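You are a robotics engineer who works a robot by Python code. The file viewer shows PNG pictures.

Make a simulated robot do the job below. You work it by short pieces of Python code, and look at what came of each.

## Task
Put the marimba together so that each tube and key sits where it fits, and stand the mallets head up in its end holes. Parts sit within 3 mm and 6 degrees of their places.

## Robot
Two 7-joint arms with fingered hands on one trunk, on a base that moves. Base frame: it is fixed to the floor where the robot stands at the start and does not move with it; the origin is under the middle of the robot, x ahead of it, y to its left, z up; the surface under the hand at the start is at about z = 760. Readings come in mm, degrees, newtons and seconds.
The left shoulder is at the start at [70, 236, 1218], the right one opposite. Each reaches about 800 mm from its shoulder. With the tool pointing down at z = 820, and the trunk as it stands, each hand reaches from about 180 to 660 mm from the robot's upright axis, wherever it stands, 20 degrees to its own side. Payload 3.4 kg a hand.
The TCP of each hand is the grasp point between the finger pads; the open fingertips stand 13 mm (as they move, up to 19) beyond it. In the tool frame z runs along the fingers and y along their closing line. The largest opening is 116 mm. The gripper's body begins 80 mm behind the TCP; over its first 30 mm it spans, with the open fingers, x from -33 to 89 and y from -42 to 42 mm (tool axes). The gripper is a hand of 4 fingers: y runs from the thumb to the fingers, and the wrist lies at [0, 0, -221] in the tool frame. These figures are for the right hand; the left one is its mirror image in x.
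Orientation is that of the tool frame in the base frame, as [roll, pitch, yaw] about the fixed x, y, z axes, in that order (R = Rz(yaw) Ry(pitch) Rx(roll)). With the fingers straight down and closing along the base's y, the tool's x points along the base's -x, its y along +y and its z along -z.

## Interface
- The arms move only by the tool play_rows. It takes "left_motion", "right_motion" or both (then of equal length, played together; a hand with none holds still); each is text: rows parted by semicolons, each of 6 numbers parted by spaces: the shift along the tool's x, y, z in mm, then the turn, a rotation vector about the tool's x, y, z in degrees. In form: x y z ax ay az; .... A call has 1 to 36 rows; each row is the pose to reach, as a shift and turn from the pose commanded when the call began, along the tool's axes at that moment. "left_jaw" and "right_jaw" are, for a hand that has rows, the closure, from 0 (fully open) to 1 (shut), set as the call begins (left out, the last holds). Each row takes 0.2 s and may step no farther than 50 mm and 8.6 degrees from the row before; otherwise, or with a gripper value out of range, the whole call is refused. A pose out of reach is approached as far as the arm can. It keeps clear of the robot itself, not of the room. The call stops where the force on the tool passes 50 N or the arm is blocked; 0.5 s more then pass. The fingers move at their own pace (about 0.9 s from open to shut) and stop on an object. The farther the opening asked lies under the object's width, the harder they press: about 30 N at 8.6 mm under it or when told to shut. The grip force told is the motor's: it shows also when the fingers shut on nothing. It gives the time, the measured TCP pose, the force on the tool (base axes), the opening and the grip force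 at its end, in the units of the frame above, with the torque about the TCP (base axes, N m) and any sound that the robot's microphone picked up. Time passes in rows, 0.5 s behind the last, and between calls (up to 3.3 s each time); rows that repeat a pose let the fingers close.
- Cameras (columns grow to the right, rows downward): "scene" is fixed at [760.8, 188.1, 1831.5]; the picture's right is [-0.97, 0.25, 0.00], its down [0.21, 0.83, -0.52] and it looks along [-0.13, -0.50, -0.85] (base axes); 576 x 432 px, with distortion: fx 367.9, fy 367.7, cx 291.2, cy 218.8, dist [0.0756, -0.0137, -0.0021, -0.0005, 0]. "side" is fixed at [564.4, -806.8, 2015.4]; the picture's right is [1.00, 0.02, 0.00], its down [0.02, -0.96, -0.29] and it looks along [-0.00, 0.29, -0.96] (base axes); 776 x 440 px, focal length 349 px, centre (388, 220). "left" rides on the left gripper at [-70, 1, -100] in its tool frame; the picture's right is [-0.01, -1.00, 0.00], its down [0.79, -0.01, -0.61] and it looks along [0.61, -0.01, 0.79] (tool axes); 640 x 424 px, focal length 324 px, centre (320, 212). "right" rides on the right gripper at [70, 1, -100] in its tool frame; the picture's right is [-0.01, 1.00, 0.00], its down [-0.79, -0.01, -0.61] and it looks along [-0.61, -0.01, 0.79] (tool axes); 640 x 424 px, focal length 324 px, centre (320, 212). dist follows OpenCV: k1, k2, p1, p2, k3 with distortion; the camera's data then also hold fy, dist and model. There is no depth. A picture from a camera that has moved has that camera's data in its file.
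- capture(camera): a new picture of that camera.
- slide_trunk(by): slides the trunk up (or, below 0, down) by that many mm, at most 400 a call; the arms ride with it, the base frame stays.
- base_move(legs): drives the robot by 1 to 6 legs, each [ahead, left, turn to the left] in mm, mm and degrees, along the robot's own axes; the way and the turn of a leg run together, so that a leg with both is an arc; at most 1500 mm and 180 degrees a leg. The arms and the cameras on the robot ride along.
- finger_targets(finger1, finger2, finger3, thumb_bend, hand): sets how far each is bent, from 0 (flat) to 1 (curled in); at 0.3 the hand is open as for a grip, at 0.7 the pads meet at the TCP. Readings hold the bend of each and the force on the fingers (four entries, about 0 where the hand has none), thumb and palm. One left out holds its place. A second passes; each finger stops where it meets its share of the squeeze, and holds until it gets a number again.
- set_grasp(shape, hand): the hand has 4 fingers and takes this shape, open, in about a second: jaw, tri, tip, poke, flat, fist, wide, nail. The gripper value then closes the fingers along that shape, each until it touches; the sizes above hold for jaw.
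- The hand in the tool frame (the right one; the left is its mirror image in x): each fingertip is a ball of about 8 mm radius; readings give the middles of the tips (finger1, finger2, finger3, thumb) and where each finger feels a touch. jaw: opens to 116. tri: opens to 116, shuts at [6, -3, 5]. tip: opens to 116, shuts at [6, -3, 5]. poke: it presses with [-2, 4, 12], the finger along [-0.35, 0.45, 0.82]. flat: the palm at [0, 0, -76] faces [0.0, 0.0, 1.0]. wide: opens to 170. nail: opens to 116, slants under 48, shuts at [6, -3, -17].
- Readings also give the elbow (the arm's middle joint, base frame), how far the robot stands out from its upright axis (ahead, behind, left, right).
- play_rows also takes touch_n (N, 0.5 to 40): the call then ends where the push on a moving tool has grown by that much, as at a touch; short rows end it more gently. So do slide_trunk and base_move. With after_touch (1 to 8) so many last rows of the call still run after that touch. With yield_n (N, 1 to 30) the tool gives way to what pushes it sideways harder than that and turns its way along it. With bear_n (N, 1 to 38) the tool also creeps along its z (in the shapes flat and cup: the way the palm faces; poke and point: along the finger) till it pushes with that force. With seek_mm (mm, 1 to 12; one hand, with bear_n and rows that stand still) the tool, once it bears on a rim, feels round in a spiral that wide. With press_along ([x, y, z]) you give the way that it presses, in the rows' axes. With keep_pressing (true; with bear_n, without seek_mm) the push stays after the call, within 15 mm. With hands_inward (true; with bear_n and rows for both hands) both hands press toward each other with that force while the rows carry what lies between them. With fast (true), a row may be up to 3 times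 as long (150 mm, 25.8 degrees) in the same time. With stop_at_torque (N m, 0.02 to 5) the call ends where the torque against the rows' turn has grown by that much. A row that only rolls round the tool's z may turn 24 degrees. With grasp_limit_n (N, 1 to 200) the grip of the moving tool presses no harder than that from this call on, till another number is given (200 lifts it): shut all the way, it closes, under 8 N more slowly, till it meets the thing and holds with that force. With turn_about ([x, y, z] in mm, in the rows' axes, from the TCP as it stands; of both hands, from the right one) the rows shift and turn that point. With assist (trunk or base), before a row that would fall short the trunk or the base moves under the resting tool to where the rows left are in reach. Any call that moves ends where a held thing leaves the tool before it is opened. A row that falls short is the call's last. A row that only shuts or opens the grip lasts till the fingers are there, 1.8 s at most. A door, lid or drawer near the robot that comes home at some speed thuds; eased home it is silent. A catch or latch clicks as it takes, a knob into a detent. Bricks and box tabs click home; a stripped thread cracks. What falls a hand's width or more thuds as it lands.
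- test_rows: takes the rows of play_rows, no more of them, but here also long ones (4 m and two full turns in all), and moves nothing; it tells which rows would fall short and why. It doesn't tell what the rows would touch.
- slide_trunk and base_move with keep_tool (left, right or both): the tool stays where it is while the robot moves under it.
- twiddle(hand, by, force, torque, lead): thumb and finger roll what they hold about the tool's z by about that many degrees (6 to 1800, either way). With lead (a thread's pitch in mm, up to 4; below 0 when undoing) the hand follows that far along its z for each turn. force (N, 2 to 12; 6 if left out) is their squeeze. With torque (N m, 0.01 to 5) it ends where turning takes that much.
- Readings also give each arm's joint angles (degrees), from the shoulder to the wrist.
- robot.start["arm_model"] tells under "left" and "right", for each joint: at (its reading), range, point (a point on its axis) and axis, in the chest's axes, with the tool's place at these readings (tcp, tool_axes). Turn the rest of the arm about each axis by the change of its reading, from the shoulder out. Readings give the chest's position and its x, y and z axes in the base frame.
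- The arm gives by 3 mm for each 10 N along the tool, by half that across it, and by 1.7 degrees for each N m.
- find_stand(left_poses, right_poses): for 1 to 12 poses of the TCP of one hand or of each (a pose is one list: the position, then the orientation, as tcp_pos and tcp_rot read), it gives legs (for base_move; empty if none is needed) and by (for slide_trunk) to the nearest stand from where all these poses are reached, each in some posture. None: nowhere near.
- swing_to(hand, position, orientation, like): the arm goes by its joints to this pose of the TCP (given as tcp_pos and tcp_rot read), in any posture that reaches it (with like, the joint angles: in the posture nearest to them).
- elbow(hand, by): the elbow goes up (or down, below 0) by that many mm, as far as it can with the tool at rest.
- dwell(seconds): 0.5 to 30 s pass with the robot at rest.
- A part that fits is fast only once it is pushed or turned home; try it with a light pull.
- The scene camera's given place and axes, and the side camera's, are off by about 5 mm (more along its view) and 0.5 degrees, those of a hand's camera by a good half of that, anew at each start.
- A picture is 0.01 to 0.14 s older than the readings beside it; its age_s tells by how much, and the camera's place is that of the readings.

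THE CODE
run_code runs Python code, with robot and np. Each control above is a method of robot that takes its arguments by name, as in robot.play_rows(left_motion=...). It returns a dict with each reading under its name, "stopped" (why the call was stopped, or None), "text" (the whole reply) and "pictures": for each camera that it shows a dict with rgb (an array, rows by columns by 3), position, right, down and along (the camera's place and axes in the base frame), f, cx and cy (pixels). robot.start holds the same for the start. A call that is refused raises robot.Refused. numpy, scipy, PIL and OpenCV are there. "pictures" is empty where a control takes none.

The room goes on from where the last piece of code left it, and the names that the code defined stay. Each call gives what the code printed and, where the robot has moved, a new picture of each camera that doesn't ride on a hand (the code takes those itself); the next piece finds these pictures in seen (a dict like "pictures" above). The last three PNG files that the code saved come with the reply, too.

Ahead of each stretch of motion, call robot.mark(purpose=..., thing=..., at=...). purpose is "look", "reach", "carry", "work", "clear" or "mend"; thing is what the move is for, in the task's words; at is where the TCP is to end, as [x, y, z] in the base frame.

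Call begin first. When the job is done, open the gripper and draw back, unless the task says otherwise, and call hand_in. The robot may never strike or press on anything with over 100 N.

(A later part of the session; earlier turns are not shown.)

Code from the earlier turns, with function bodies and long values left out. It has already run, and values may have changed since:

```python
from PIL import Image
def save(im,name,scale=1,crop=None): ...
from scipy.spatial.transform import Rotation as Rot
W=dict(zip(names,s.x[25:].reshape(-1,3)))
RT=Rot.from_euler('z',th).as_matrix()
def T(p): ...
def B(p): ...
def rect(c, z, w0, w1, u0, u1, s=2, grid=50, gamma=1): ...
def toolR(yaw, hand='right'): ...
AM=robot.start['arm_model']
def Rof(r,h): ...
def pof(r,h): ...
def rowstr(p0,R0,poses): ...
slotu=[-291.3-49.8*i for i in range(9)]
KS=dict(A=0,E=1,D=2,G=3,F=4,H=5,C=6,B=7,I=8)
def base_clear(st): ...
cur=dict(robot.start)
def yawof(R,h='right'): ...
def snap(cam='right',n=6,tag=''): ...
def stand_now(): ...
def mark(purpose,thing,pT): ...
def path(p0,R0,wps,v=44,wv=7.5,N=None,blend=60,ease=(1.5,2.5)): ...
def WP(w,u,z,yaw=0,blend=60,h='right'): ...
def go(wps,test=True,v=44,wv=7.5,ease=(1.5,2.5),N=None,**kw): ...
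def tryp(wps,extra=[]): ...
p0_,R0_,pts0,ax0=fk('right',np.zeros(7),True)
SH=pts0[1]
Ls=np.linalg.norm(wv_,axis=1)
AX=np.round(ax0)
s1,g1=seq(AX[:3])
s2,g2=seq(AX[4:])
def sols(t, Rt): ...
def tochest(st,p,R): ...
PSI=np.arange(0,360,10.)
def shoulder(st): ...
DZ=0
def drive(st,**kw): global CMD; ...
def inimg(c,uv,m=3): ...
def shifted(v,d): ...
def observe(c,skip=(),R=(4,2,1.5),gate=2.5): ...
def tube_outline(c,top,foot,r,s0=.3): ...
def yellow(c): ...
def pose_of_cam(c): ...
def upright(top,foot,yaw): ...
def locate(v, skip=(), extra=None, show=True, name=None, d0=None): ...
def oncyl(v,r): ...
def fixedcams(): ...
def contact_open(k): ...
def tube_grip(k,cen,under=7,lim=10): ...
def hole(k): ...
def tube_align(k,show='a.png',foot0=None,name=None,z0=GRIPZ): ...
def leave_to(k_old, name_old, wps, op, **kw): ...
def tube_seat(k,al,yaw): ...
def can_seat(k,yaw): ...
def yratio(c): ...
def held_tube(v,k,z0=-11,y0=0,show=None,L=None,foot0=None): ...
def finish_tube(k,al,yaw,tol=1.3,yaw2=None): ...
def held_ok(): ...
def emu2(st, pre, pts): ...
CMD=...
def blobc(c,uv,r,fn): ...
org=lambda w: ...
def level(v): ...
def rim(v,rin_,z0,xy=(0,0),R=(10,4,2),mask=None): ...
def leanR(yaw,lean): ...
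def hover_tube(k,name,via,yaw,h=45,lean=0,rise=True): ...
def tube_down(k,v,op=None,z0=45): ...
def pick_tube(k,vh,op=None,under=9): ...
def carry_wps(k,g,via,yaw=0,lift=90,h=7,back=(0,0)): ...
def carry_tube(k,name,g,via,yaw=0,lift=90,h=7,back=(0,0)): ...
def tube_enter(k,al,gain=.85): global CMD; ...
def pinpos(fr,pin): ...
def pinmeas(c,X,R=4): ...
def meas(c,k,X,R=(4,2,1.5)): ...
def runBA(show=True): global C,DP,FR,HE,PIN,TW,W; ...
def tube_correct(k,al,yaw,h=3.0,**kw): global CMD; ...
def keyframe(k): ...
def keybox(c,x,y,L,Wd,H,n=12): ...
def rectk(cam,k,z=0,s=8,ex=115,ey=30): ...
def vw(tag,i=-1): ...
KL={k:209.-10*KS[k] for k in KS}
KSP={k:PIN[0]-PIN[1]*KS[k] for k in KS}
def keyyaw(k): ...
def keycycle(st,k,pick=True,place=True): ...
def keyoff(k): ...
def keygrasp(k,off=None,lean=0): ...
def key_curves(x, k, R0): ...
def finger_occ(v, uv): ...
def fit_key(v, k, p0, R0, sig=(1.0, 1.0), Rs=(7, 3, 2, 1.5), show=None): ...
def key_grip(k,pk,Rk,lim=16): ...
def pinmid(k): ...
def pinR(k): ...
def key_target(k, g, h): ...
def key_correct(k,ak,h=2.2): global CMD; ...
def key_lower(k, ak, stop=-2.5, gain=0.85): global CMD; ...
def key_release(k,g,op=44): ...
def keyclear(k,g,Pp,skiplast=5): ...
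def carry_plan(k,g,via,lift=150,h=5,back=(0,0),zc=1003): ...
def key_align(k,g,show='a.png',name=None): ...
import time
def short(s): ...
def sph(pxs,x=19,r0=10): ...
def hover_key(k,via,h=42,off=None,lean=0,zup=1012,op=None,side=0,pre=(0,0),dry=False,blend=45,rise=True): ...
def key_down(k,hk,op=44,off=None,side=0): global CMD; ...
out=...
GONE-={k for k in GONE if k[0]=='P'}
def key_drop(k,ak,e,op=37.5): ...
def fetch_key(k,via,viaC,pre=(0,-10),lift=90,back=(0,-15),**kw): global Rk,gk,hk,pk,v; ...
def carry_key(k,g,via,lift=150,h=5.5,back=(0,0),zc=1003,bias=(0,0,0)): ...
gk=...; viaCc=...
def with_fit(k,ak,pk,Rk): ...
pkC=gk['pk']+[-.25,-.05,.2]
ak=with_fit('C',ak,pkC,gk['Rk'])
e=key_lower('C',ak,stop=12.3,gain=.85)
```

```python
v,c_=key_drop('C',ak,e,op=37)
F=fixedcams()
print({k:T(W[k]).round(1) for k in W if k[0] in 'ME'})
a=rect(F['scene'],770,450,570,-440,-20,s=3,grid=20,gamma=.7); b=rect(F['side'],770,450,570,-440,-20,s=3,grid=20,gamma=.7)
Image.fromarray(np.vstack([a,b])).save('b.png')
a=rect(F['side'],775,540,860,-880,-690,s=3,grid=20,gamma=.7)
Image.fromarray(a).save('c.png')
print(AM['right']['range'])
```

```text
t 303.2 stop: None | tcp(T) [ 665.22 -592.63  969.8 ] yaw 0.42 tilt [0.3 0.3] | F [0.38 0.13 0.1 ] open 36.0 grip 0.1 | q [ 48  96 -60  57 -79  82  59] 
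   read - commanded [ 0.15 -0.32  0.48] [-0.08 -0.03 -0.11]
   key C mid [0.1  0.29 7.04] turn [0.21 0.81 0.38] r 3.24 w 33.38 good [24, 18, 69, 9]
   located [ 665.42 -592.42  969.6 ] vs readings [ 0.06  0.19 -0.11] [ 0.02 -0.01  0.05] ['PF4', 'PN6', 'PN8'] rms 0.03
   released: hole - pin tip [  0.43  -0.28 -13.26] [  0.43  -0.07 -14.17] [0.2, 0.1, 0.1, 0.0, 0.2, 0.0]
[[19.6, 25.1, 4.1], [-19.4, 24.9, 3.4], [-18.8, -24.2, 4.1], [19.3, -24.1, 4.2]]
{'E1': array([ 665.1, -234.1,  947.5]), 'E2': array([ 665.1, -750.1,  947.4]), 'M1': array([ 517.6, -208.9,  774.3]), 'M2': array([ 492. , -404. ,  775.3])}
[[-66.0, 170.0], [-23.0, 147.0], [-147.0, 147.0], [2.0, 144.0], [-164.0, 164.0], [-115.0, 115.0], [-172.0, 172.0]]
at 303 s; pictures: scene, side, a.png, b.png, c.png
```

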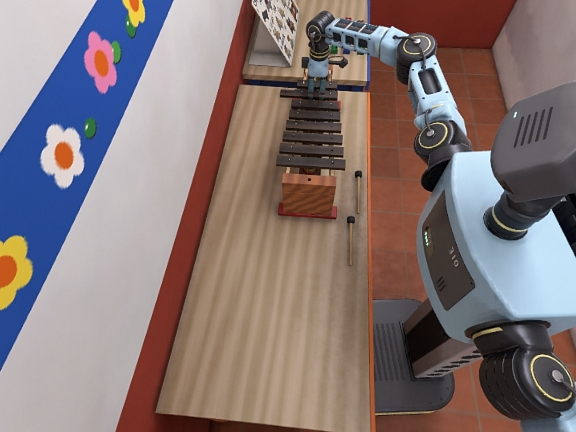

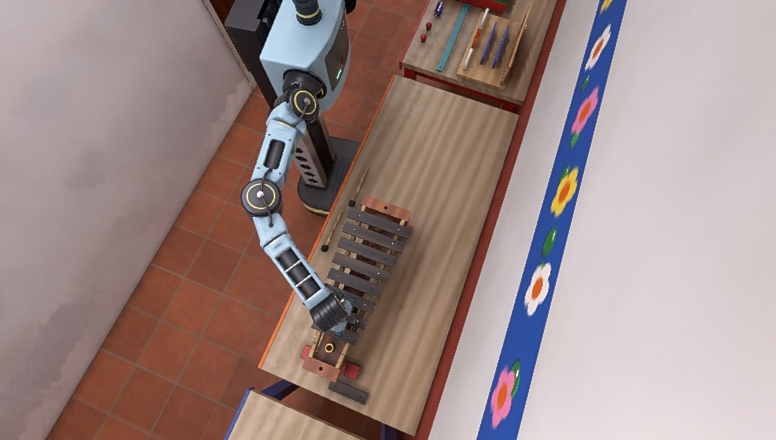

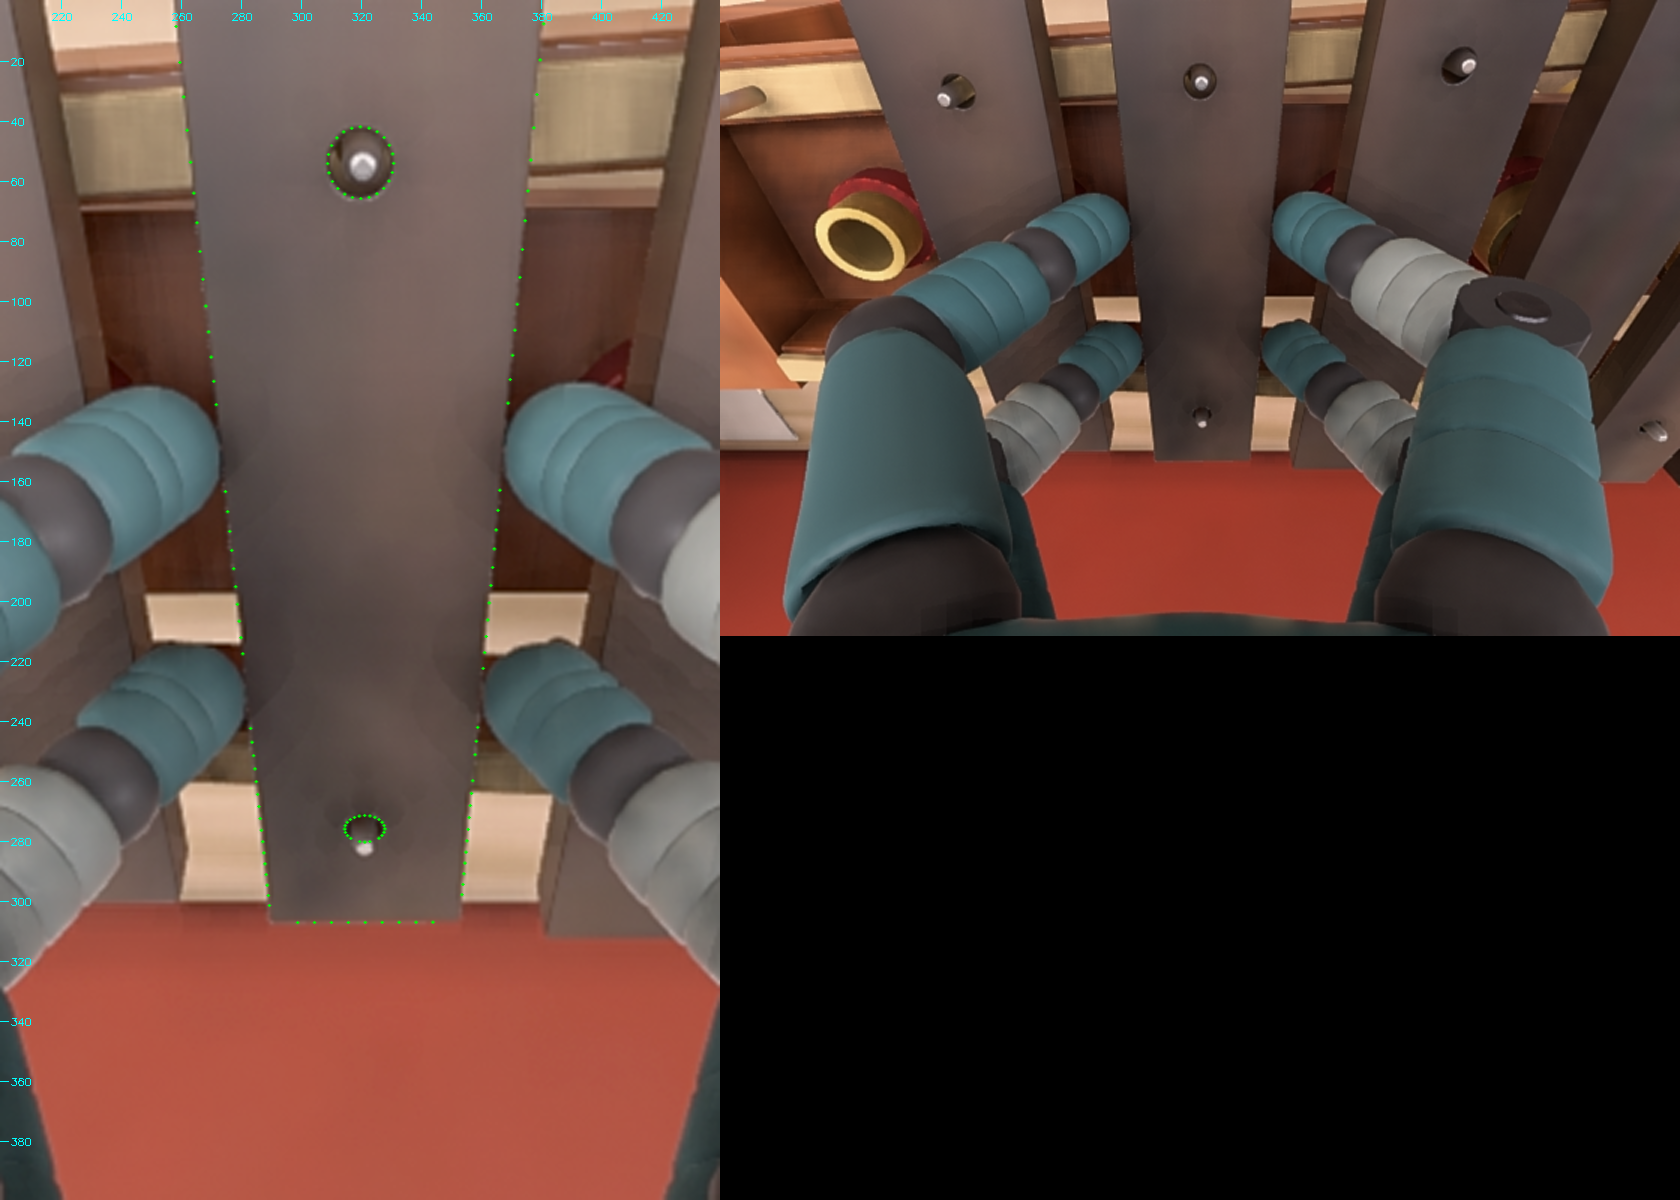

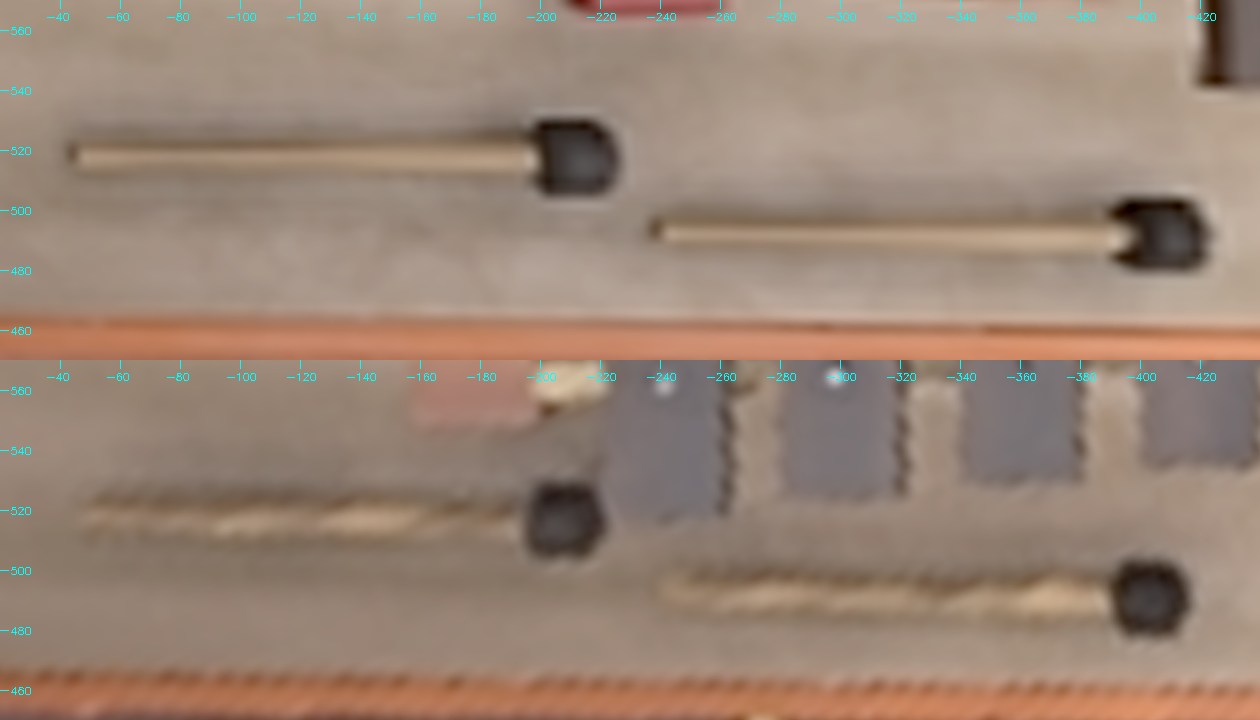

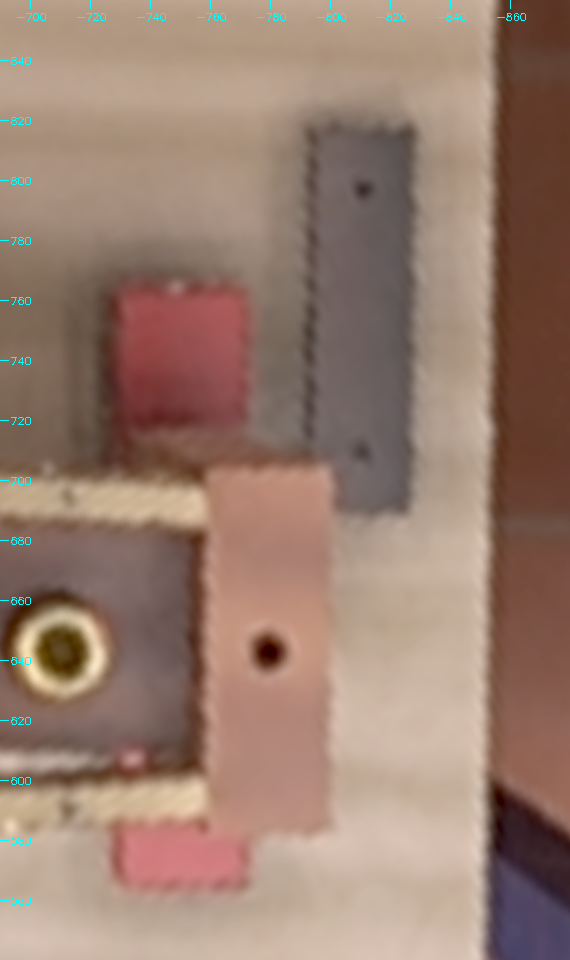

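```python
def horizR(phi):
    a=np.radians(phi); z=np.array([np.cos(a),np.sin(a),0]); x=np.array([0,0,1.]); return RT@np.c_[x,np.cross(z,x),z]
RGm=np.array(AM['right']['range'])
def feas(st,p,R,zmin=1070):
    s=sols(*tochest(st,p,R))
    if s is None: return -99,None
    q,el,Wr,L=s
    m=np.minimum(q-RGm[:,0],RGm[:,1]-q).min(1); m=np.minimum(m,(el[:,2]+1218+st[3]-zmin)/3); m=np.minimum(m,(-150-el[:,1])/3+np.maximum(el[:,0]-150,0))
    m=np.minimum(m,(565-L)/2); i=m.argmax(); return m[i],q[i].round(0)
stNow=tuple(stand_now())+(0,)
print('here: M1 pick',feas(stNow,(518,-164,773),toolR(90)))
for ph_ in (-60,-30,0,20,30,45,60,75): print(ph_,[feas(stNow,(665,-234,z),horizR(ph_)) for z in (1035,1080)])
out=[]
for w0 in (140,180,220,260,300):
  for u0 in range(-480,-180,30):
    for hd in (-15,0,15):
        st=(w0,u0,hd,0)
        if base_clear(st)<25: continue
        a=[feas(st,(763,-823,773),toolR(0))[0],feas(st,(763,-823,1005),toolR(0))[0],feas(st,(675,-692,968),toolR(0))[0],feas(st,(518,-164,773),toolR(90),1000)[0],feas(st,(492,-359,773),toolR(90),1000)[0]]
        b=[max((min(feas(st,(665,uu,z),horizR(ph_),1020)[0] for z in(1035,1080)),ph_) for ph_ in range(-60,76,15)) for uu in(-234,-750)]
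        out.append((min(a+[b[0][0],b[1][0]]),min(a[:3]+[a[4],b[1][0]]),st,np.round(a),[(round(x),y) for x,y in b]))
for o in sorted(out,key=lambda o:-o[0])[:8]: print(o)
print()
for o in sorted(out,key=lambda o:-o[1])[:8]: print(o)
```

```text
Traceback (most recent call last):
  File "code137", line 12, in <module>
    print('here: M1 pick',feas(stNow,(518,-164,773),toolR(90)))
                          ~~~~^^^^^^^^^^^^^^^^^^^^^^^^^^^^^^^^
  File "code137", line 6, in feas
    s=sols(*tochest(st,p,R))
  File "code24", line 19, in sols
    q567=Rw.as_euler(s2,degrees=True)*g2
         ~~~~~~~~~~~~~~~~~~~~~~~~~~~~^~~
ValueError: setting an array element with a sequence. The requested array has an inhomogeneous shape after 1 dimensions. The detected shape was (3,) + inhomogeneous part.
at 303 s; pictures: none, as the robot has not moved
```

```python
print(s1,g1,s2,np.round(AX,2),np.round(R0_,2),SH,Ls[[0,-1]],len(PSI))
g2=np.array([AX[4+i]['xyz'.index(ch.lower())] for i,ch in enumerate(s2)]).round(); print(g2)
q,el,Wr,L=sols(*tochest(stNow,T(pof(cur,'right')),Rof(cur,'right')))
qc=np.array(cur['right_joint angles']); i=np.abs(q-qc).sum(1).argmin(); print(q[i],qc,el[i])
```

```text
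YXZ [-1. -1. -1.] ZYZ [[ 0. -1.  0.]
 [-1. -0. -0.]
 [ 0. -0. -1.]
 [-0. -1.  0.]
 [ 0. -0. -1.]
 [-0. -1.  0.]
 [ 0. -0. -1.]] [[ 0.  1.  0.]
 [ 1.  0. -0.]
 [-0.  0. -1.]] [  67.2 -234.     0.6] [579.94 206.78] 36
[-1. -1. -1.]
[ -18.68   77.91   33.33   55.91 -107.09   95.     57.3 ] [ 47.8  96.2 -60.5  57.2 -79.2  81.6  58.6] [  76.96 -504.89  -46.14]
at 303 s; pictures: none, as the robot has not moved
```

```python
def sols2(st,p,R):
    s=sols(*tochest(st,p,R))
    if s is None: return None
    q,el,Wr,L=s; qb=q.copy(); qb[:,0]+=180; qb[:,1]=180-q[:,1]; qb[:,2]+=180; qb[:,[0,2]]=(qb[:,[0,2]]+180)%360-180
    return np.vstack([q,qb]),np.vstack([el,el]),Wr,L
q,el,Wr,L=sols2(stNow,T(pof(cur,'right')),Rof(cur,'right')); i=np.abs(q-qc).sum(1).argmin(); print(q[i],qc,el[i])
def feas(st,p,R,zmin=1070):
    s=sols2(st,p,R)
    if s is None: return -99,None
    q,el,Wr,L=s
    m=np.minimum(q-RGm[:,0],RGm[:,1]-q).min(1); m=np.minimum(m,(el[:,2]+1218+st[3]-zmin)/3); m=np.minimum(m,(-170-el[:,1])/3+np.maximum(el[:,0]-150,0))
    m=np.minimum(m,(1330-el[:,2]-1218)/3)
    m=np.minimum(m,(570-L)/2); i=m.argmax(); return round(m[i]),q[i].round(0)
print('here: M1 pick',feas(stNow,(518,-164,773),toolR(90)))
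for ph_ in (-60,-30,0,20,30,45,60,75): print(ph_,[feas(stNow,(665,-234,z),horizR(ph_),1020) for z in (1035,1080)])
out=[]
for w0 in (140,180,220,260,300):
  for u0 in range(-480,-180,30):
    for hd in (-15,0,15):
        st=(w0,u0,hd,0)
        if base_clear(st)<25: continue
        a=[feas(st,(763,-823,773),toolR(0))[0],feas(st,(763,-823,1005),toolR(0))[0],feas(st,(675,-692,968),toolR(0))[0],feas(st,(518,-164,773),toolR(90),1000)[0],feas(st,(492,-359,773),toolR(90),1000)[0]]
        b=[max((min(feas(st,(665,uu,z),horizR(ph_),1020)[0] for z in(1035,1080)),ph_) for ph_ in range(-60,76,15)) for uu in(-234,-750)]
        out.append((min(a+[b[0][0],b[1][0]]),min(a[:3]+[a[4],b[1][0]]),st,a,b))
for o in sorted(out,key=lambda o:-o[0])[:10]: print(o)
print()
for o in sorted(out,key=lambda o:-o[1])[:6]: print(o)
```

```text
[ 52.76  95.35 -64.87  55.91 -80.11  81.84  58.08] [ 47.8  96.2 -60.5  57.2 -79.2  81.6  58.6] [  75.55 -508.76   10.42]
here: M1 pick (7, array([  75.,   81., -135.,  137., -142.,   56.,   82.]))
-60 [(-8, array([ -3.,  42., -40., 135., 112., 123., -13.])), (-9, array([ 123.,   20., -156.,  141., -111.,  124.,   91.]))]
-30 [(-6, array([-54.,   0.,  -1., 150.,  96.,  39.,  -8.])), (-99, None)]
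0 [(-4, array([ -57.,  -12.,   31.,  148.,  -76.,   18., -174.])), (-99, None)]
20 [(6, array([ 26., 118., -97., 138.,  82.,  66.,  73.])), (0, array([ -62.,    9.,   49.,  144.,  -52.,   30., -171.]))]
30 [(12, array([  46.,  121., -108.,  132.,   62.,   56.,   91.])), (7, array([  64.,  134., -112.,  137.,   48.,   43.,  107.]))]
45 [(23, array([  63.,  120., -113.,  121.,   34.,   55.,  117.])), (18, array([  64.,  128., -106.,  126.,   30.,   52.,  127.]))]
60 [(28, array([  80.,  116., -119.,  109.,   12.,   64.,  138.])), (26, array([  78.,  121., -110.,  114.,   10.,   63.,  146.]))]
75 [(31, array([ 56., 104., -98.,  97.,  14.,  79., 137.])), (25, array([ 55., 110., -91., 102.,  13.,  79., 143.]))]
(16, 16, (220, -360, 15, 0), [16, 29, 27, 18, 24], [(19, 75), (26, 60)])
(13, 15, (300, -300, 0, 0), [15, 28, 26, 13, 17], [(13, 75), (27, 45)])
(12, 18, (260, -360, 15, 0), [31, 26, 18, 16, 21], [(12, 75), (23, 60)])
(11, 23, (220, -390, 15, 0), [23, 27, 25, 11, 29], [(22, 75), (27, 60)])
(10, 16, (260, -390, 15, 0), [37, 28, 16, 10, 25], [(15, 75), (24, 75)])
(9, 9, (220, -330, 15, 0), [9, 27, 30, 23, 20], [(17, 75), (26, 60)])
(9, 16, (260, -330, 15, 0), [23, 28, 22, 22, 16], [(9, 75), (24, 60)])
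(8, 8, (260, -330, 0, 0), [8, 27, 32, 8, 26], [(23, 75), (27, 60)])
(8, 12, (260, -300, 15, 0), [15, 28, 25, 27, 12], [(8, 75), (22, 60)])
(8, 21, (300, -330, 0, 0), [23, 27, 23, 8, 21], [(15, 75), (27, 45)])

(-20, 24, (260, -420, 0, 0), [26, 27, 27, -20, 24], [(33, 75), (29, 60)])
(2, 23, (220, -420, 15, 0), [29, 27, 23, 2, 33], [(26, 75), (26, 60)])
(11, 23, (220, -390, 15, 0), [23, 27, 25, 11, 29], [(22, 75), (27, 60)])
(-99, 22, (220, -480, 15, 0), [31, 26, 22, -99, 29], [(35, 75), (25, 60)])
(-9, 22, (220, -450, 15, 0), [32, 22, 22, -9, 31], [(30, 75), (25, 60)])
(-99, 21, (180, -480, 15, 0), [21, 27, 30, -99, 32], [(38, 75), (27, 75)])
at 303 s; pictures: none, as the robot has not moved
```

```python
def boxes():
    b={'table':([460,-852,700],[1007,395,762]),'rails':([592,-732,905],[738,-251,952]),'big':([583,-252,762],[747,-216,947.4]),'small':([612,-768,762],[718,-732,947.4]),
       'foot1':([565,-256,762],[765,-212,777]),'foot2':([565,-772,762],[765,-728,777]),'tubes':([640,-710,762],[690,-270,920])}
    for k,i in KS.items():
        if 'K'+k in GONE and k!=HELD: b['key'+k]=([665-KL[k]/2,slotu[i]-17,952],[665+KL[k]/2,slotu[i]+17,966.3])
    b.update(EXTRA); return b
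HELD=None; EXTRA={}
def handsph(op,mal=None):
    yt=op/2+8; yk=40+10.5*min(yt,36)/30
    s=[(x,sg*y,z,r) for x in(-19,19) for sg in(1,-1) for y,z,r in((yt,4,8),((yt+yk)/2,-18,10),(yk,-40,11),((yk+30)/2,-60,13))]
    s+=[(x,y,-100,28) for x in(-10,10) for y in(-20,20)]+[(0,0,-150,45),(0,0,-185,50),(0,0,-221,58),(70,0,-105,28),(45,0,-110,22)]
    nm=['finger']*16+['palm']*4+['neck','neck','wrist','camera','camera']
    if mal is not None:
        s+=[(mal,0,4,16)]+[(x,0,4,4.5) for x in np.linspace(mal-161,mal-20,10)]; nm+=['head']+['stick']*10
    return np.array(s,float),nm
def clear(Pp,op,mal=None,skip=()):
    s,nm=handsph(op,mal); bx={k:v for k,v in boxes().items() if k not in skip}; out=[]
    for p,R in Pp:
        X=T(p+s[:,:3]@R.T); best=(1e9,)
        for k,(lo,hi) in bx.items():
            d=np.linalg.norm(np.maximum(np.maximum(np.array(lo)-X,X-np.array(hi)),0),axis=1)-s[:,3]; j=d.argmin()
            if d[j]<best[0]: best=(d[j],nm[j],k)
        wr=T(p-221*R[:,2]); out.append('%s wrist %s L %d  %d %s-%s'%(T(p).round(0),wr.round(0),np.linalg.norm(wr-np.r_[shoulder(ST),1218]),*best))
    return '\n'.join(out)
def swingR(phi,pitch):
    # pitch 0: fingers down, camera toward phi; pitch 90: fingers level toward phi, camera on top
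    a,b=np.radians(phi),np.radians(pitch); h=np.array([np.cos(a),np.sin(a),0]); up=np.array([0,0,1.])
    z=np.sin(b)*h-np.cos(b)*up; x=np.cos(b)*h+np.sin(b)*up; return RT@np.c_[x,np.cross(z,x),z]
def WW(w,u,z,phi,pitch,blend=60): R=swingR(phi,pitch); return (B([w,u,z])+221*R[:,2],R,blend)
ST=stNow; p=T(CMD[0])
print(yawof(swingR(-90,0)))
wA=[(B([p[0],p[1],1015]),CMD[1],38),WP(490,-480,1010,65,60),WP(488,-385,890,90,60),WP(492.5,-360,818,90)]
PA=path(CMD[0],CMD[1],wA,ease=(1.5,4)); print(clear(PA,37)); print(tryp(wA,[WP(492.5,-360,775,90)]))
pg,Rg=WP(492.5,-360,775,90)[:2]
wB=[WP(490,-368,850,90,40),WW(455,-430,1150,-35,25,70),WW(455,-440,1165,20,65,70),WW(500,-398,1115,45,90,30),WW(506,-393,1077,45,90)]
PB=path(pg,Rg,wB,ease=(2.5,5)); print(len(PB)); print(clear(PB,8,42))
def testlong(Pp,step=2):
    Q=list(Pp[step-1::step]); 
    if Q[-1] is not Pp[-1]: Q.append(Pp[-1])
    return robot.test_rows(right_motion=rowstr(CMD[0],CMD[1],Q))['text'].split('\n')[0]
print(testlong(PA+[(pg,Rg)]+PB+[WW(506,-393,1030,45,90)[:2]]))
```

```text
90.0
[ 665. -592.  984.] wrist [ 664. -594. 1205.] L 536  5 finger-keyB
[ 649. -582. 1011.] wrist [ 648. -583. 1232.] L 518  32 finger-keyC
[ 639. -576. 1014.] wrist [ 638. -577. 1235.] L 508  35 finger-keyC
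[ 621. -564. 1014.] wrist [ 620. -565. 1235.] L 488  35 finger-keyC
[ 601. -551. 1013.] wrist [ 600. -552. 1234.] L 468  34 finger-keyC
[ 581. -538. 1013.] wrist [ 580. -539. 1234.] L 447  34 finger-keyH
[ 561. -525. 1012.] wrist [ 561. -526. 1233.] L 426  33 finger-keyH
[ 541. -513. 1011.] wrist [ 541. -513. 1232.] L 406  34 finger-keyF
[ 523. -500. 1009.] wrist [ 523. -501. 1230.] L 388  38 finger-keyF
[ 510. -488. 1004.] wrist [ 510. -488. 1225.] L 371  42 finger-keyF
[ 496. -468.  990.] wrist [ 496. -468. 1211.] L 348  44 finger-keyG
[ 489. -440.  960.] wrist [ 489. -440. 1181.] L 321  36 finger-keyG
[ 489. -414.  926.] wrist [ 489. -414. 1147.] L 303  19 finger-keyD
[ 489. -394.  897.] wrist [ 489. -394. 1118.] L 294  24 finger-keyD
[ 490. -377.  863.] wrist [ 490. -377. 1084.] L 293  28 palm-keyE
[ 491. -367.  838.] wrist [ 491. -367. 1059.] L 298  27 palm-keyE
[ 492. -362.  823.] wrist [ 492. -362. 1044.] L 303  28 neck-keyE
[ 493. -360.  818.] wrist [ 493. -360. 1039.] L 305  28 neck-keyE
(18, 'every row is in reach')
28
[ 492. -361.  784.] wrist [ 492. -361. 1005.] L 327  1 head-table
[ 491. -364.  810.] wrist [ 491. -364. 1031.] L 312  27 head-table
[ 494. -377.  851.] wrist [ 494. -377. 1072.] L 300  24 palm-keyE
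[ 496. -385.  863.] wrist [ 490. -375. 1084.] L 291  26 palm-keyE
[ 500. -397.  875.] wrist [ 486. -376. 1095.] L 287  23 finger-keyD
[ 506. -411.  887.] wrist [ 483. -382. 1105.] L 286  16 finger-keyD
[ 511. -426.  900.] wrist [ 478. -389. 1115.] L 286  9 finger-keyD
[ 516. -440.  912.] wrist [ 473. -396. 1125.] L 288  9 finger-keyG
[ 522. -451.  925.] wrist [ 469. -402. 1134.] L 289  7 finger-keyG
[ 530. -458.  938.] wrist [ 465. -406. 1143.] L 288  4 head-keyF
[ 538. -461.  952.] wrist [ 462. -408. 1152.] L 286  -6 head-keyF
[ 547. -460.  964.] wrist [ 450. -414. 1157.] L 288  0 head-keyF
[ 557. -455.  977.] wrist [ 441. -418. 1161.] L 288  10 finger-keyG
[ 569. -446.  991.] wrist [ 434. -419. 1164.] L 288  9 finger-keyG
[ 581. -433. 1004.] wrist [ 431. -420. 1166.] L 287  14 finger-keyG
[ 594. -421. 1018.] wrist [ 431. -422. 1167.] L 289  10 stick-keyD
[ 606. -408. 1031.] wrist [ 433. -425. 1167.] L 293  3 stick-keyD
[ 617. -396. 1044.] wrist [ 436. -429. 1165.] L 297  -2 stick-keyD
[ 626. -383. 1054.] wrist [ 440. -434. 1162.] L 303  -4 stick-keyD
[ 634. -368. 1064.] wrist [ 445. -438. 1157.] L 310  -4 stick-keyD
[ 643. -342. 1079.] wrist [ 456. -433. 1153.] L 308  -4 stick-keyE
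[ 649. -315. 1090.] wrist [ 465. -426. 1144.] L 306  3 stick-keyE
[ 652. -287. 1100.] wrist [ 476. -417. 1133.] L 304  10 stick-keyA
[ 654. -264. 1107.] wrist [ 488. -409. 1122.] L 304  19 stick-keyA
[ 656. -254. 1108.] wrist [ 498. -409. 1109.] L 314  27 stick-keyA
[ 659. -240. 1094.] wrist [ 503. -396. 1094.] L 310  22 stick-rails
[ 662. -237. 1081.] wrist [ 505. -394. 1081.] L 314  10 stick-big
[ 662. -237. 1077.] wrist [ 506. -393. 1077.] L 316  6 stick-big
right hand would fall short: row 16, 17, 18, 19, 20 (row 16: joint 2 at its end (1 is at the shoulder); short by 22.0 mm and 11.0 degrees; another posture of the arm reaches the last pose; with assist the robot looks for a place from which the rows are in reach)
at 303 s; pictures: scene, side
```

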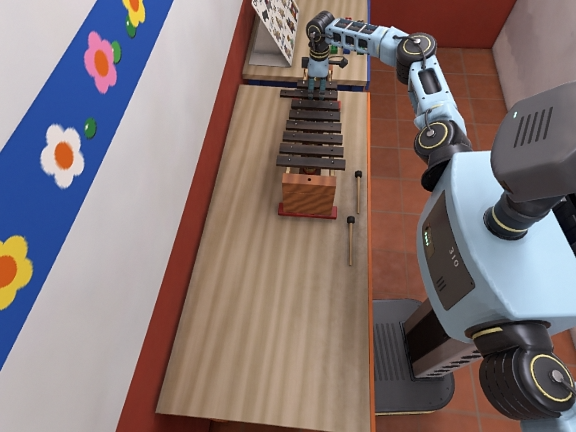

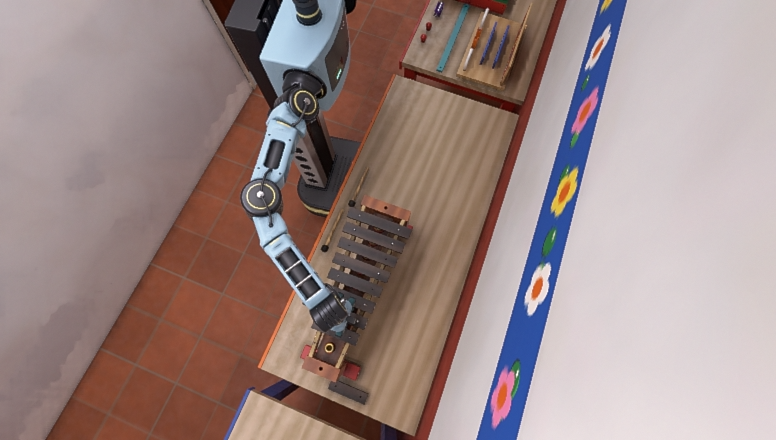

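```python
def emu3(st,pre,Pp):
    now=np.r_[stand_now(),DZ]; Rd=RT@Rot.from_euler('z',now[2]-st[2],degrees=True).as_matrix()@RT.T
    out=list(pre)+[(Rd@(a[0]-B([st[0],st[1],st[3]]))+B([now[0],now[1],now[3]]),Rd@a[1]) for a in Pp]
    try: t=robot.test_rows(right_motion=rowstr(CMD[0],CMD[1],out))['text'].split('\n')[0]
    except robot.Refused as e: return str(e)
    return 'ok' if 'every row' in t else t[29:].split('; another')[0].split('; with assist')[0].split('; the last')[0].split('; no clear')[0].replace(' (1 is at the shoulder)','')
def minclear(Pp,op,mal=None,skip=('table',)):
    s,nm=handsph(op,mal); X=np.concatenate([T(p+s[:,:3]@R.T) for p,R in Pp]); rr=np.tile(s[:,3],len(Pp))
    return min((np.linalg.norm(np.maximum(np.maximum(np.array(lo)-X,X-np.array(hi)),0),axis=1)-rr).min() for k,(lo,hi) in boxes().items() if k not in skip)
MG={'M1':(517.6,-166.),'M2':(492.5,-361.)}; EH={'E1':(665.1,-234.1),'E2':(665.1,-750.1)}
def mallet_wps(m,e_,phi,zw=1215,back=20,ph1=None):
    gw,gu=MG[m]; a=np.radians(phi); wr=np.array(EH[e_])-225*np.array([np.cos(a),np.sin(a)]); ph1=phi-15 if ph1 is None else ph1
    mid=.6*np.array([gw-20,gu])+.4*wr; mid[0]=min(mid[0],470)
    return [WP(gw-6,gu,860,90,45),WW(*mid,zw-10,-90+.65*(ph1+90),8,70),WW(*(.25*mid+.75*wr-[back,0]),zw+10,ph1,40,70),WW(wr[0]-back,wr[1],1175,phi,75,50),WW(*wr,1108,phi,90,25),WW(*wr,1073,phi,90)]
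def thin(Pp,n):
    idx=np.unique(np.round(np.linspace(0,len(Pp)-1,n+1)[1:]).astype(int)); return [Pp[i] for i in idx]
def mallet_test(st,m,e_,phi,**kw):
    gw,gu=MG[m]; g=WP(gw,gu,775,90); wps=mallet_wps(m,e_,phi,**kw); Pp=path(g[0],g[1],wps,ease=(2.5,5))
    cl=minclear(Pp[:-3],8,42); sh=shoulder(st); p=T(CMD[0]); last=Pp[-1]
    seq=[WP(sh[0]+350,sh[1]-80,1015,0),WP(max(gw,sh[0]+250),gu,1005,70),g]+thin(Pp,16)+[(last[0]-[0,0,50],last[1]),(last[0]-[0,0,50]-60*last[1][:,2],last[1])]
    return len(Pp),round(cl),emu3(st,[(B([p[0],p[1],1015]),CMD[1])],seq)
t0=time.time()
for st in [(220,-370,15,0),(140,-280,0,0),(140,-280,0,-100)]:
    print(st,shoulder(st).round(0))
    for m,e_,phis in (('M1','E1',(15,35,55,75)),('M2','E2',(-30,-10,10,30,50))):
        for phi in phis: print('  ',m,e_,phi,mallet_test(st,m,e_,phi))
print(time.time()-t0)
```

```text
(220, -370, 15, 0) [ 345. -579.]
   M1 E1 15 (28, 16, 'row 16, 17 (row 16: joint 6, 7 at its end; short by 1.0 mm and 15.0 degrees')
   M1 E1 35 (30, 5, 'row 14, 15 (row 14: joint 6, 7 at its end; short by 2.0 mm and 9.0 degrees')
   M1 E1 55 (33, -1, 'row 13, 14, 15, 16, 17, 18, 19, 20, 21, 22 (row 13: joint 1, 3, 7 at its end; short by 8.0 mm and 82.0 degrees')
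   M1 E1 75 (35, 1, "row 12, 13, 14 (row 12: the arm would meet the robot's body; short by 10.0 mm and 124.0 degrees")
   M2 E2 -30 (23, 24, 'row 8, 9, 10, 11, 12, 13, 14, 15, 16, 17, 18, 19, 20, 21, 22 (row 8: joint 4 at its end; short by 78.0 mm and 13.0 degrees')
   M2 E2 -10 (25, 24, 'row 8, 9, 10, 11, 12, 13, 14, 15, 16, 17, 18, 19, 20, 21, 22 (row 8: joint 4 at its end; short by 51.0 mm and 10.0 degrees')
   M2 E2 10 (27, 24, 'row 7, 8, 9, 10, 11, 12, 13, 14, 15, 16, 17, 18 (row 7: joint 4 at its end; short by 6.0 mm and 2.0 degrees')
   M2 E2 30 (30, 24, 'row 8, 9, 10, 11, 12, 13, 14, 15, 16, 17, 18 (row 8: joint 4 at its end; short by 45.0 mm and 12.0 degrees')
   M2 E2 50 (32, 24, 'row 7, 8, 9, 10, 11, 12, 13, 14, 15, 16 (row 7: joint 4 at its end; short by 11.0 mm and 3.0 degrees')
(140, -280, 0, 0) [ 207. -514.]
   M1 E1 15 (28, 16, 'row 14, 15, 16 (row 14: joint 3, 7 at its end; short by 12.0 mm and 121.0 degrees')
   M1 E1 35 (30, 5, 'row 12, 13, 14, 15, 16, 17, 18 (row 12: joint 3, 7 at its end; short by 7.0 mm and 138.0 degrees')
   M1 E1 55 (33, -1, "row 11, 12, 13, 14, 15, 16, 17, 18 (row 11: the arm would meet the robot's body; short by 9.0 mm and 154.0 degrees")
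   M1 E1 75 (35, 1, "row 11, 12, 13, 14, 15, 16, 17 (row 11: the arm would meet the robot's body; short by 9.0 mm and 146.0 degrees")
   M2 E2 -30 (23, 24, 'row 16, 17, 18, 19, 20, 21, 22 (row 16: joint 5 at its end; short by 4.0 mm and 2.0 degrees')
   M2 E2 -10 (25, 24, 'row 18, 19, 20, 21, 22 (row 18: joint 3, 5 at its end; short by 7.0 mm and 3.0 degrees')
   M2 E2 10 (27, 24, 'ok')
   M2 E2 30 (30, 24, 'row 13, 14 (row 13: joint 2, 7 at its end; short by 9.0 mm and 52.0 degrees')
   M2 E2 50 (32, 24, 'row 11, 12, 13, 14, 15, 16, 17, 18, 19, 20, 21, 22 (row 11: joint 7 at its end; short by 20.0 mm and 144.0 degrees')
(140, -280, 0, -100) [ 207. -514.]
   M1 E1 15 (28, 16, 'row 14, 15, 16, 17 (row 14: joint 3, 7 at its end; short by 12.0 mm and 118.0 degrees')
   M1 E1 35 (30, 5, 'row 12, 13, 14, 15, 16, 17, 18, 19 (row 12: joint 3, 7 at its end; short by 7.0 mm and 133.0 degrees')
   M1 E1 55 (33, -1, "row 11, 12, 13, 14, 15, 16, 17, 18, 19, 20, 21, 22 (row 11: the arm would meet the robot's body; short by 9.0 mm and 134.0 degrees")
   M1 E1 75 (35, 1, "row 11, 12, 13, 14, 15, 16, 17, 18, 19, 20, 21 (row 11: the arm would meet the robot's body; short by 7.0 mm and 125.0 degrees")
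   M2 E2 -30 (23, 24, 'row 17, 18, 19, 20, 21, 22 (row 17: joint 5 at its end; short by 7.0 mm and 3.0 degrees')
   M2 E2 -10 (25, 24, 'row 21 (row 21: joint 3, 5 at its end; short by 25.0 mm and 0.0 degrees')
   M2 E2 10 (27, 24, 'row 14, 15, 16 (row 14: joint 7 at its end; short by 7.0 mm and 107.0 degrees')
   M2 E2 30 (30, 24, 'row 13, 14, 15, 16, 17 (row 13: joint 7 at its end; short by 21.0 mm and 116.0 degrees')
   M2 E2 50 (32, 24, 'row 11, 12, 13, 14, 15, 16, 17, 18 (row 11: joint 7 at its end; short by 20.0 mm and 144.0 degrees')
54.86724781990051
at 303 s; pictures: scene, side
```

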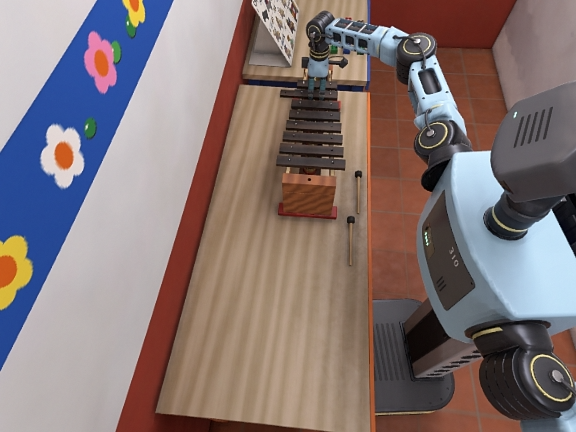

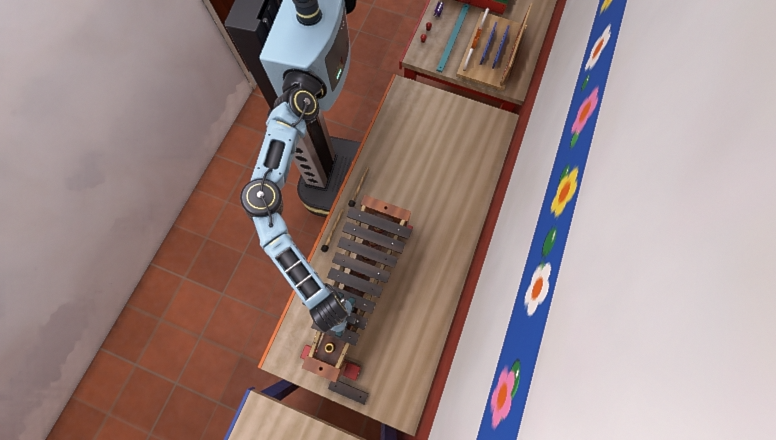

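```python
def sols4(st,p,R):
    s=sols2(st,p,R)
    if s is None: return None
    q,el,Wr,L=s; qb=q.copy(); qb[:,4]+=180; qb[:,5]*=-1; qb[:,6]+=180; qb[:,[4,6]]=(qb[:,[4,6]]+180)%360-180
    return np.vstack([q,qb]),np.vstack([el,el]),Wr,L
def feasN(st,p,R):
    s=sols4(st,p,R)
    if s is None: return -99,None,None
    q,el,Wr,L=s; ez=el[:,2]+1218+st[3]
    m=np.minimum(q-RGm[:,0],RGm[:,1]-q).min(1); m=np.minimum(m,-q[:,5]-10); m=np.minimum(m,(ez-1080)/3); m=np.minimum(m,(40-el[:,2])/3+20)
    m=np.minimum(m,(-200-el[:,1])/3); m=np.where((q[:,4]<0)&(q[:,2]<-30),m,-99); m=np.minimum(m,(570-L)/2); i=m.argmax(); return round(m[i]),q[i].round(0).astype(int),round(ez[i])
for st in [stNow,(220,-370,15,0),(260,-330,0,0),(260,-400,0,0),(140,-280,0,0),(140,-350,15,0)]:
    print(np.round(st),shoulder(st).round(0))
    for e_ in ('E1','E2'):
        L_=[]
        for ph_ in range(-30,100,10):
            a=np.radians(ph_); pw=np.r_[np.array(EH[e_])-4*np.array([np.cos(a),np.sin(a)])]
            r1,r2=[feasN(st,(*pw,z),horizR(ph_)) for z in(1035,1100)]; L_.append((min(r1[0],r2[0]),ph_,r1[1],r1[2]))
        for o in sorted(L_,key=lambda o:-o[0])[:3]:
            if o[0]>0: print('   ',e_,o)
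```

```text
[276.  80.   8.   0.] [ 375. -142.]
    E1 (11, 40, array([  63,  123, -115,  124, -141,  -53,  -68]), 1265)
    E1 (8, 50, array([  62,  118, -111,  117, -151,  -59,  -58]), 1259)
    E1 (7, 70, array([   5,  109,  -63,  101, -148,  -82,  -58]), 1286)
    E2 (17, -30, array([-32, 101, -63,  56, -53, -66, -52]), 1235)
    E2 (1, -20, array([ 131,  115, -141,   35, -160,  -47,  -28]), 1138)
[ 220 -370   15    0] [ 345. -579.]
    E1 (18, 90, array([  87,   48, -121,  108, -125,  -32,  -71]), 1194)
    E1 (16, 80, array([  87,   50, -122,  116,  -95,  -30, -101]), 1192)
    E1 (15, 70, array([  85,   49, -122,  122,  -69,  -37, -129]), 1187)
    E2 (11, 40, array([  72,  125, -118,  106, -147,  -60,  -54]), 1248)
    E2 (11, 60, array([  30,  109,  -90,   87, -142,  -86,  -54]), 1271)
    E2 (10, 80, array([ -17,  100,  -43,   65, -151, -105,  -48]), 1237)
[ 260 -330    0    0] [ 327. -564.]
    E1 (23, 90, array([  90,   33, -124,  105, -127,  -36,  -67]), 1204)
    E1 (19, 80, array([  91,   35, -126,  113, -101,  -33,  -93]), 1205)
    E1 (17, 70, array([  90,   35, -127,  120,  -74,  -37, -120]), 1201)
    E2 (18, 20, array([  81,  120, -122,  119, -134,  -39,  -68]), 1221)
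    E2 (16, 30, array([  62,  112, -107,  110, -137,  -52,  -61]), 1248)
    E2 (14, 40, array([  58,  107, -102,  101, -146,  -61,  -51]), 1243)
[ 260 -400    0    0] [ 327. -634.]
    E1 (24, 70, array([  84,   23, -119,  112,  -62,  -36, -131]), 1178)
    E1 (21, 60, array([  82,   19, -119,  116,  -46,  -48, -147]), 1168)
    E1 (19, 50, array([  87,   10, -124,  117,  -34,  -67, -149]), 1189)
    E2 (14, 40, array([  65,  109, -108,  115, -145,  -50,  -59]), 1238)
    E2 (13, 30, array([  67,  113, -112,  123, -131,  -43,  -74]), 1241)
    E2 (11, 60, array([ -15,  107,  -37,   97, -142,  -75,  -56]), 1272)
[ 140 -280    0    0] [ 207. -514.]
    E1 (24, 50, array([  81,   39, -115,  110,  -58,  -36, -134]), 1173)
    E1 (23, 40, array([  79,   35, -114,  113,  -43,  -49, -149]), 1164)
    E1 (22, 80, array([  90,   32, -124,   86, -130,  -43,  -56]), 1204)
    E2 (24, 20, array([  41,   95,  -78,   93, -121,  -43,  -64]), 1220)
    E2 (22, -10, array([  79,   96, -115,  115,  -55,  -46, -131]), 1207)
    E2 (19, 0, array([  68,   98, -105,  110,  -76,  -38, -111]), 1215)
[ 140 -350   15    0] [ 265. -559.]
    E1 (25, 90, array([  87,   45, -119,   89, -139,  -42,  -51]), 1193)
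    E1 (23, 60, array([  86,   48, -121,  114,  -63,  -38, -128]), 1191)
    E1 (19, 20, array([  92,   17, -127,  115,  -12,  -95, -146]), 1208)
    E2 (23, 30, array([  76,  116, -117,  102, -134,  -49,  -59]), 1230)
    E2 (19, 20, array([  77,  120, -119,  111, -119,  -41,  -75]), 1230)
    E2 (17, 60, array([ -19,  100,  -40,   66, -136,  -90,  -45]), 1237)
at 303 s; pictures: none, as the robot has not moved
```

```python
stI=(232,-420,8,0); sn=stand_now(); print(shoulder(stI),[round(base_clear(sn+(np.array(stI[:3])-sn)*t)) for t in np.linspace(0,1,6)])
p=T(CMD[0]); pre_=[(B([p[0],p[1],1025]),CMD[1])]
res_=emu3(stI,pre_,[WP(665,-592,1025,0),WP(763,-830,1010,0),WP(763,-823,773,0),WP(768,-830,1005,0),WP(675,-692,1005,0),WP(675,-692,965,0)]); print(res_)
if res_=='ok':
    mark('clear','seventh key',[p[0],p[1],1025])
    go([(B([p[0],p[1],1025]),CMD[1])],v=30,ease=(2,1.5))
    mark('reach','ninth key',[763,-823,774])
    drive(stI,keep_tool='right')
    print(T(cur['right_elbow']),T(cur['left_tcp_pos']))
```

```text
[ 330.91 -642.4 ] [53, 142, 230, 239, 248, 182]
ok
t 304.6 stop: None | tcp(T) [ 664.67 -592.29 1024.8 ] yaw 0.12 tilt [0.1 0.3] | F [-0.51  0.24  0.6 ] open 36.4 grip 0.1 | q [ 50  97 -52  57 -86  92  60] 
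   read - commanded [-0.4   0.01 -0.2 ] [-0.08  0.17 -0.41]
t 315.1 stop: None | tcp(T) [ 655.32 -577.16 1024.7 ] yaw -0.48 tilt [0.1 0.1] | F [-0.17 -0.7   0.5 ] open 36.4 grip 0.0 | q [ 64  59 -56 120 -95 106 154] 
stand [ 219.92 -401.44    7.12]
[ 498.12 -830.65 1164.1 ] [ 395.79   49.84 1121.7 ]
at 315 s; pictures: scene, side
```

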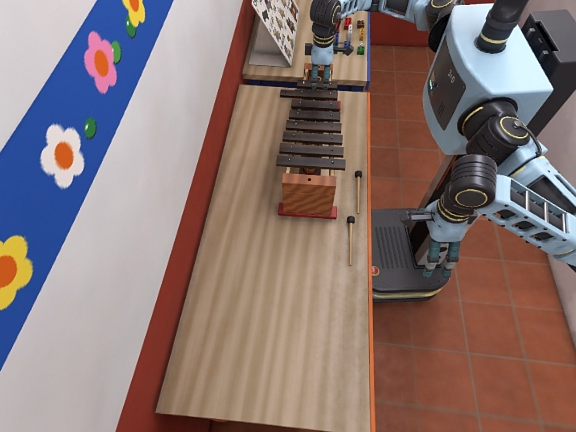

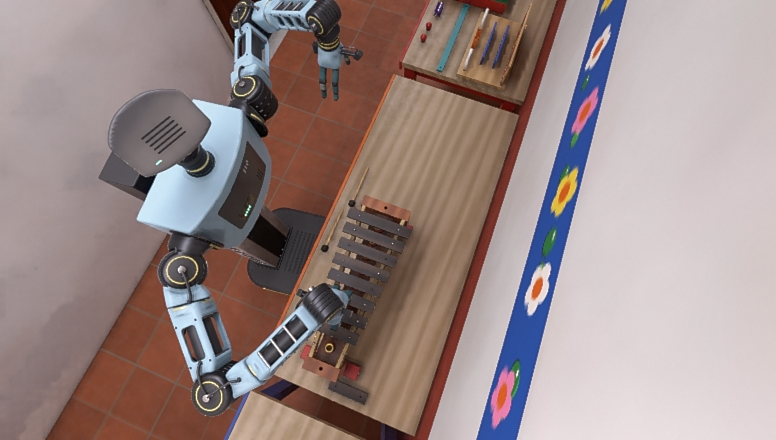

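```python
ST=tuple(stand_now())+(0,)
v=snap(tag='stand I'); save(v['rgb'],'a.png',2); pp,RR,cc=locate(v)
pg,Rg=keygrasp('I',-10); pg=pg+Rg[:,1]*-11; q=T(pg); print(q)
wI=[WP(770,-835,1005,-.6,90),(B([q[0]+3,q[1]-6,q[2]+112]),Rg,50),(B([q[0],q[1],q[2]+42]),Rg)]
print(tryp(wI,[(pg,Rg)])); print(clear(path(CMD[0],CMD[1],wI,ease=(1.5,4))+[(pg,Rg)],60,skip=('table',)))
```

```text
located [ 655.12 -578.13 1024.89] vs readings [-0.39 -0.17 -0.23] [0.05 0.05 0.05] ['E2', 'PF3', 'PN5', 'PN6', 'PN7', 'PF7', 'PN8', 'PF8', 'PN9'] rms 0.19
[ 762.9  -822.52  771.92]
(14, 'every row is in reach')
[ 661. -590. 1024.] wrist [ 661. -591. 1245.] L 348  45 finger-keyB
[ 679. -630. 1021.] wrist [ 678. -630. 1242.] L 363  42 finger-keyC
[ 696. -669. 1018.] wrist [ 696. -669. 1239.] L 383  39 finger-keyB
[ 714. -709. 1015.] wrist [ 714. -709. 1236.] L 407  38 finger-keyB
[ 731. -748. 1012.] wrist [ 731. -748. 1233.] L 433  47 finger-rails
[ 749. -787. 1005.] wrist [ 749. -787. 1226.] L 462  44 finger-rails
[ 764. -821.  984.] wrist [ 764. -821. 1205.] L 489  36 finger-small
[ 768. -832.  943.] wrist [ 768. -832. 1164.] L 500  28 finger-small
[ 766. -829.  900.] wrist [ 766. -829. 1121.] L 504  20 finger-small
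[ 765. -827.  862.] wrist [ 765. -827. 1083.] L 510  18 finger-small
[ 764. -824.  835.] wrist [ 764. -824. 1056.] L 516  16 finger-small
[ 763. -823.  819.] wrist [ 763. -823. 1040.] L 520  15 finger-small
[ 763. -823.  814.] wrist [ 763. -823. 1035.] L 522  15 finger-small
[ 763. -823.  772.] wrist [ 763. -823.  993.] L 538  3 finger-foot2
at 315 s; pictures: scene, side, a.png
```

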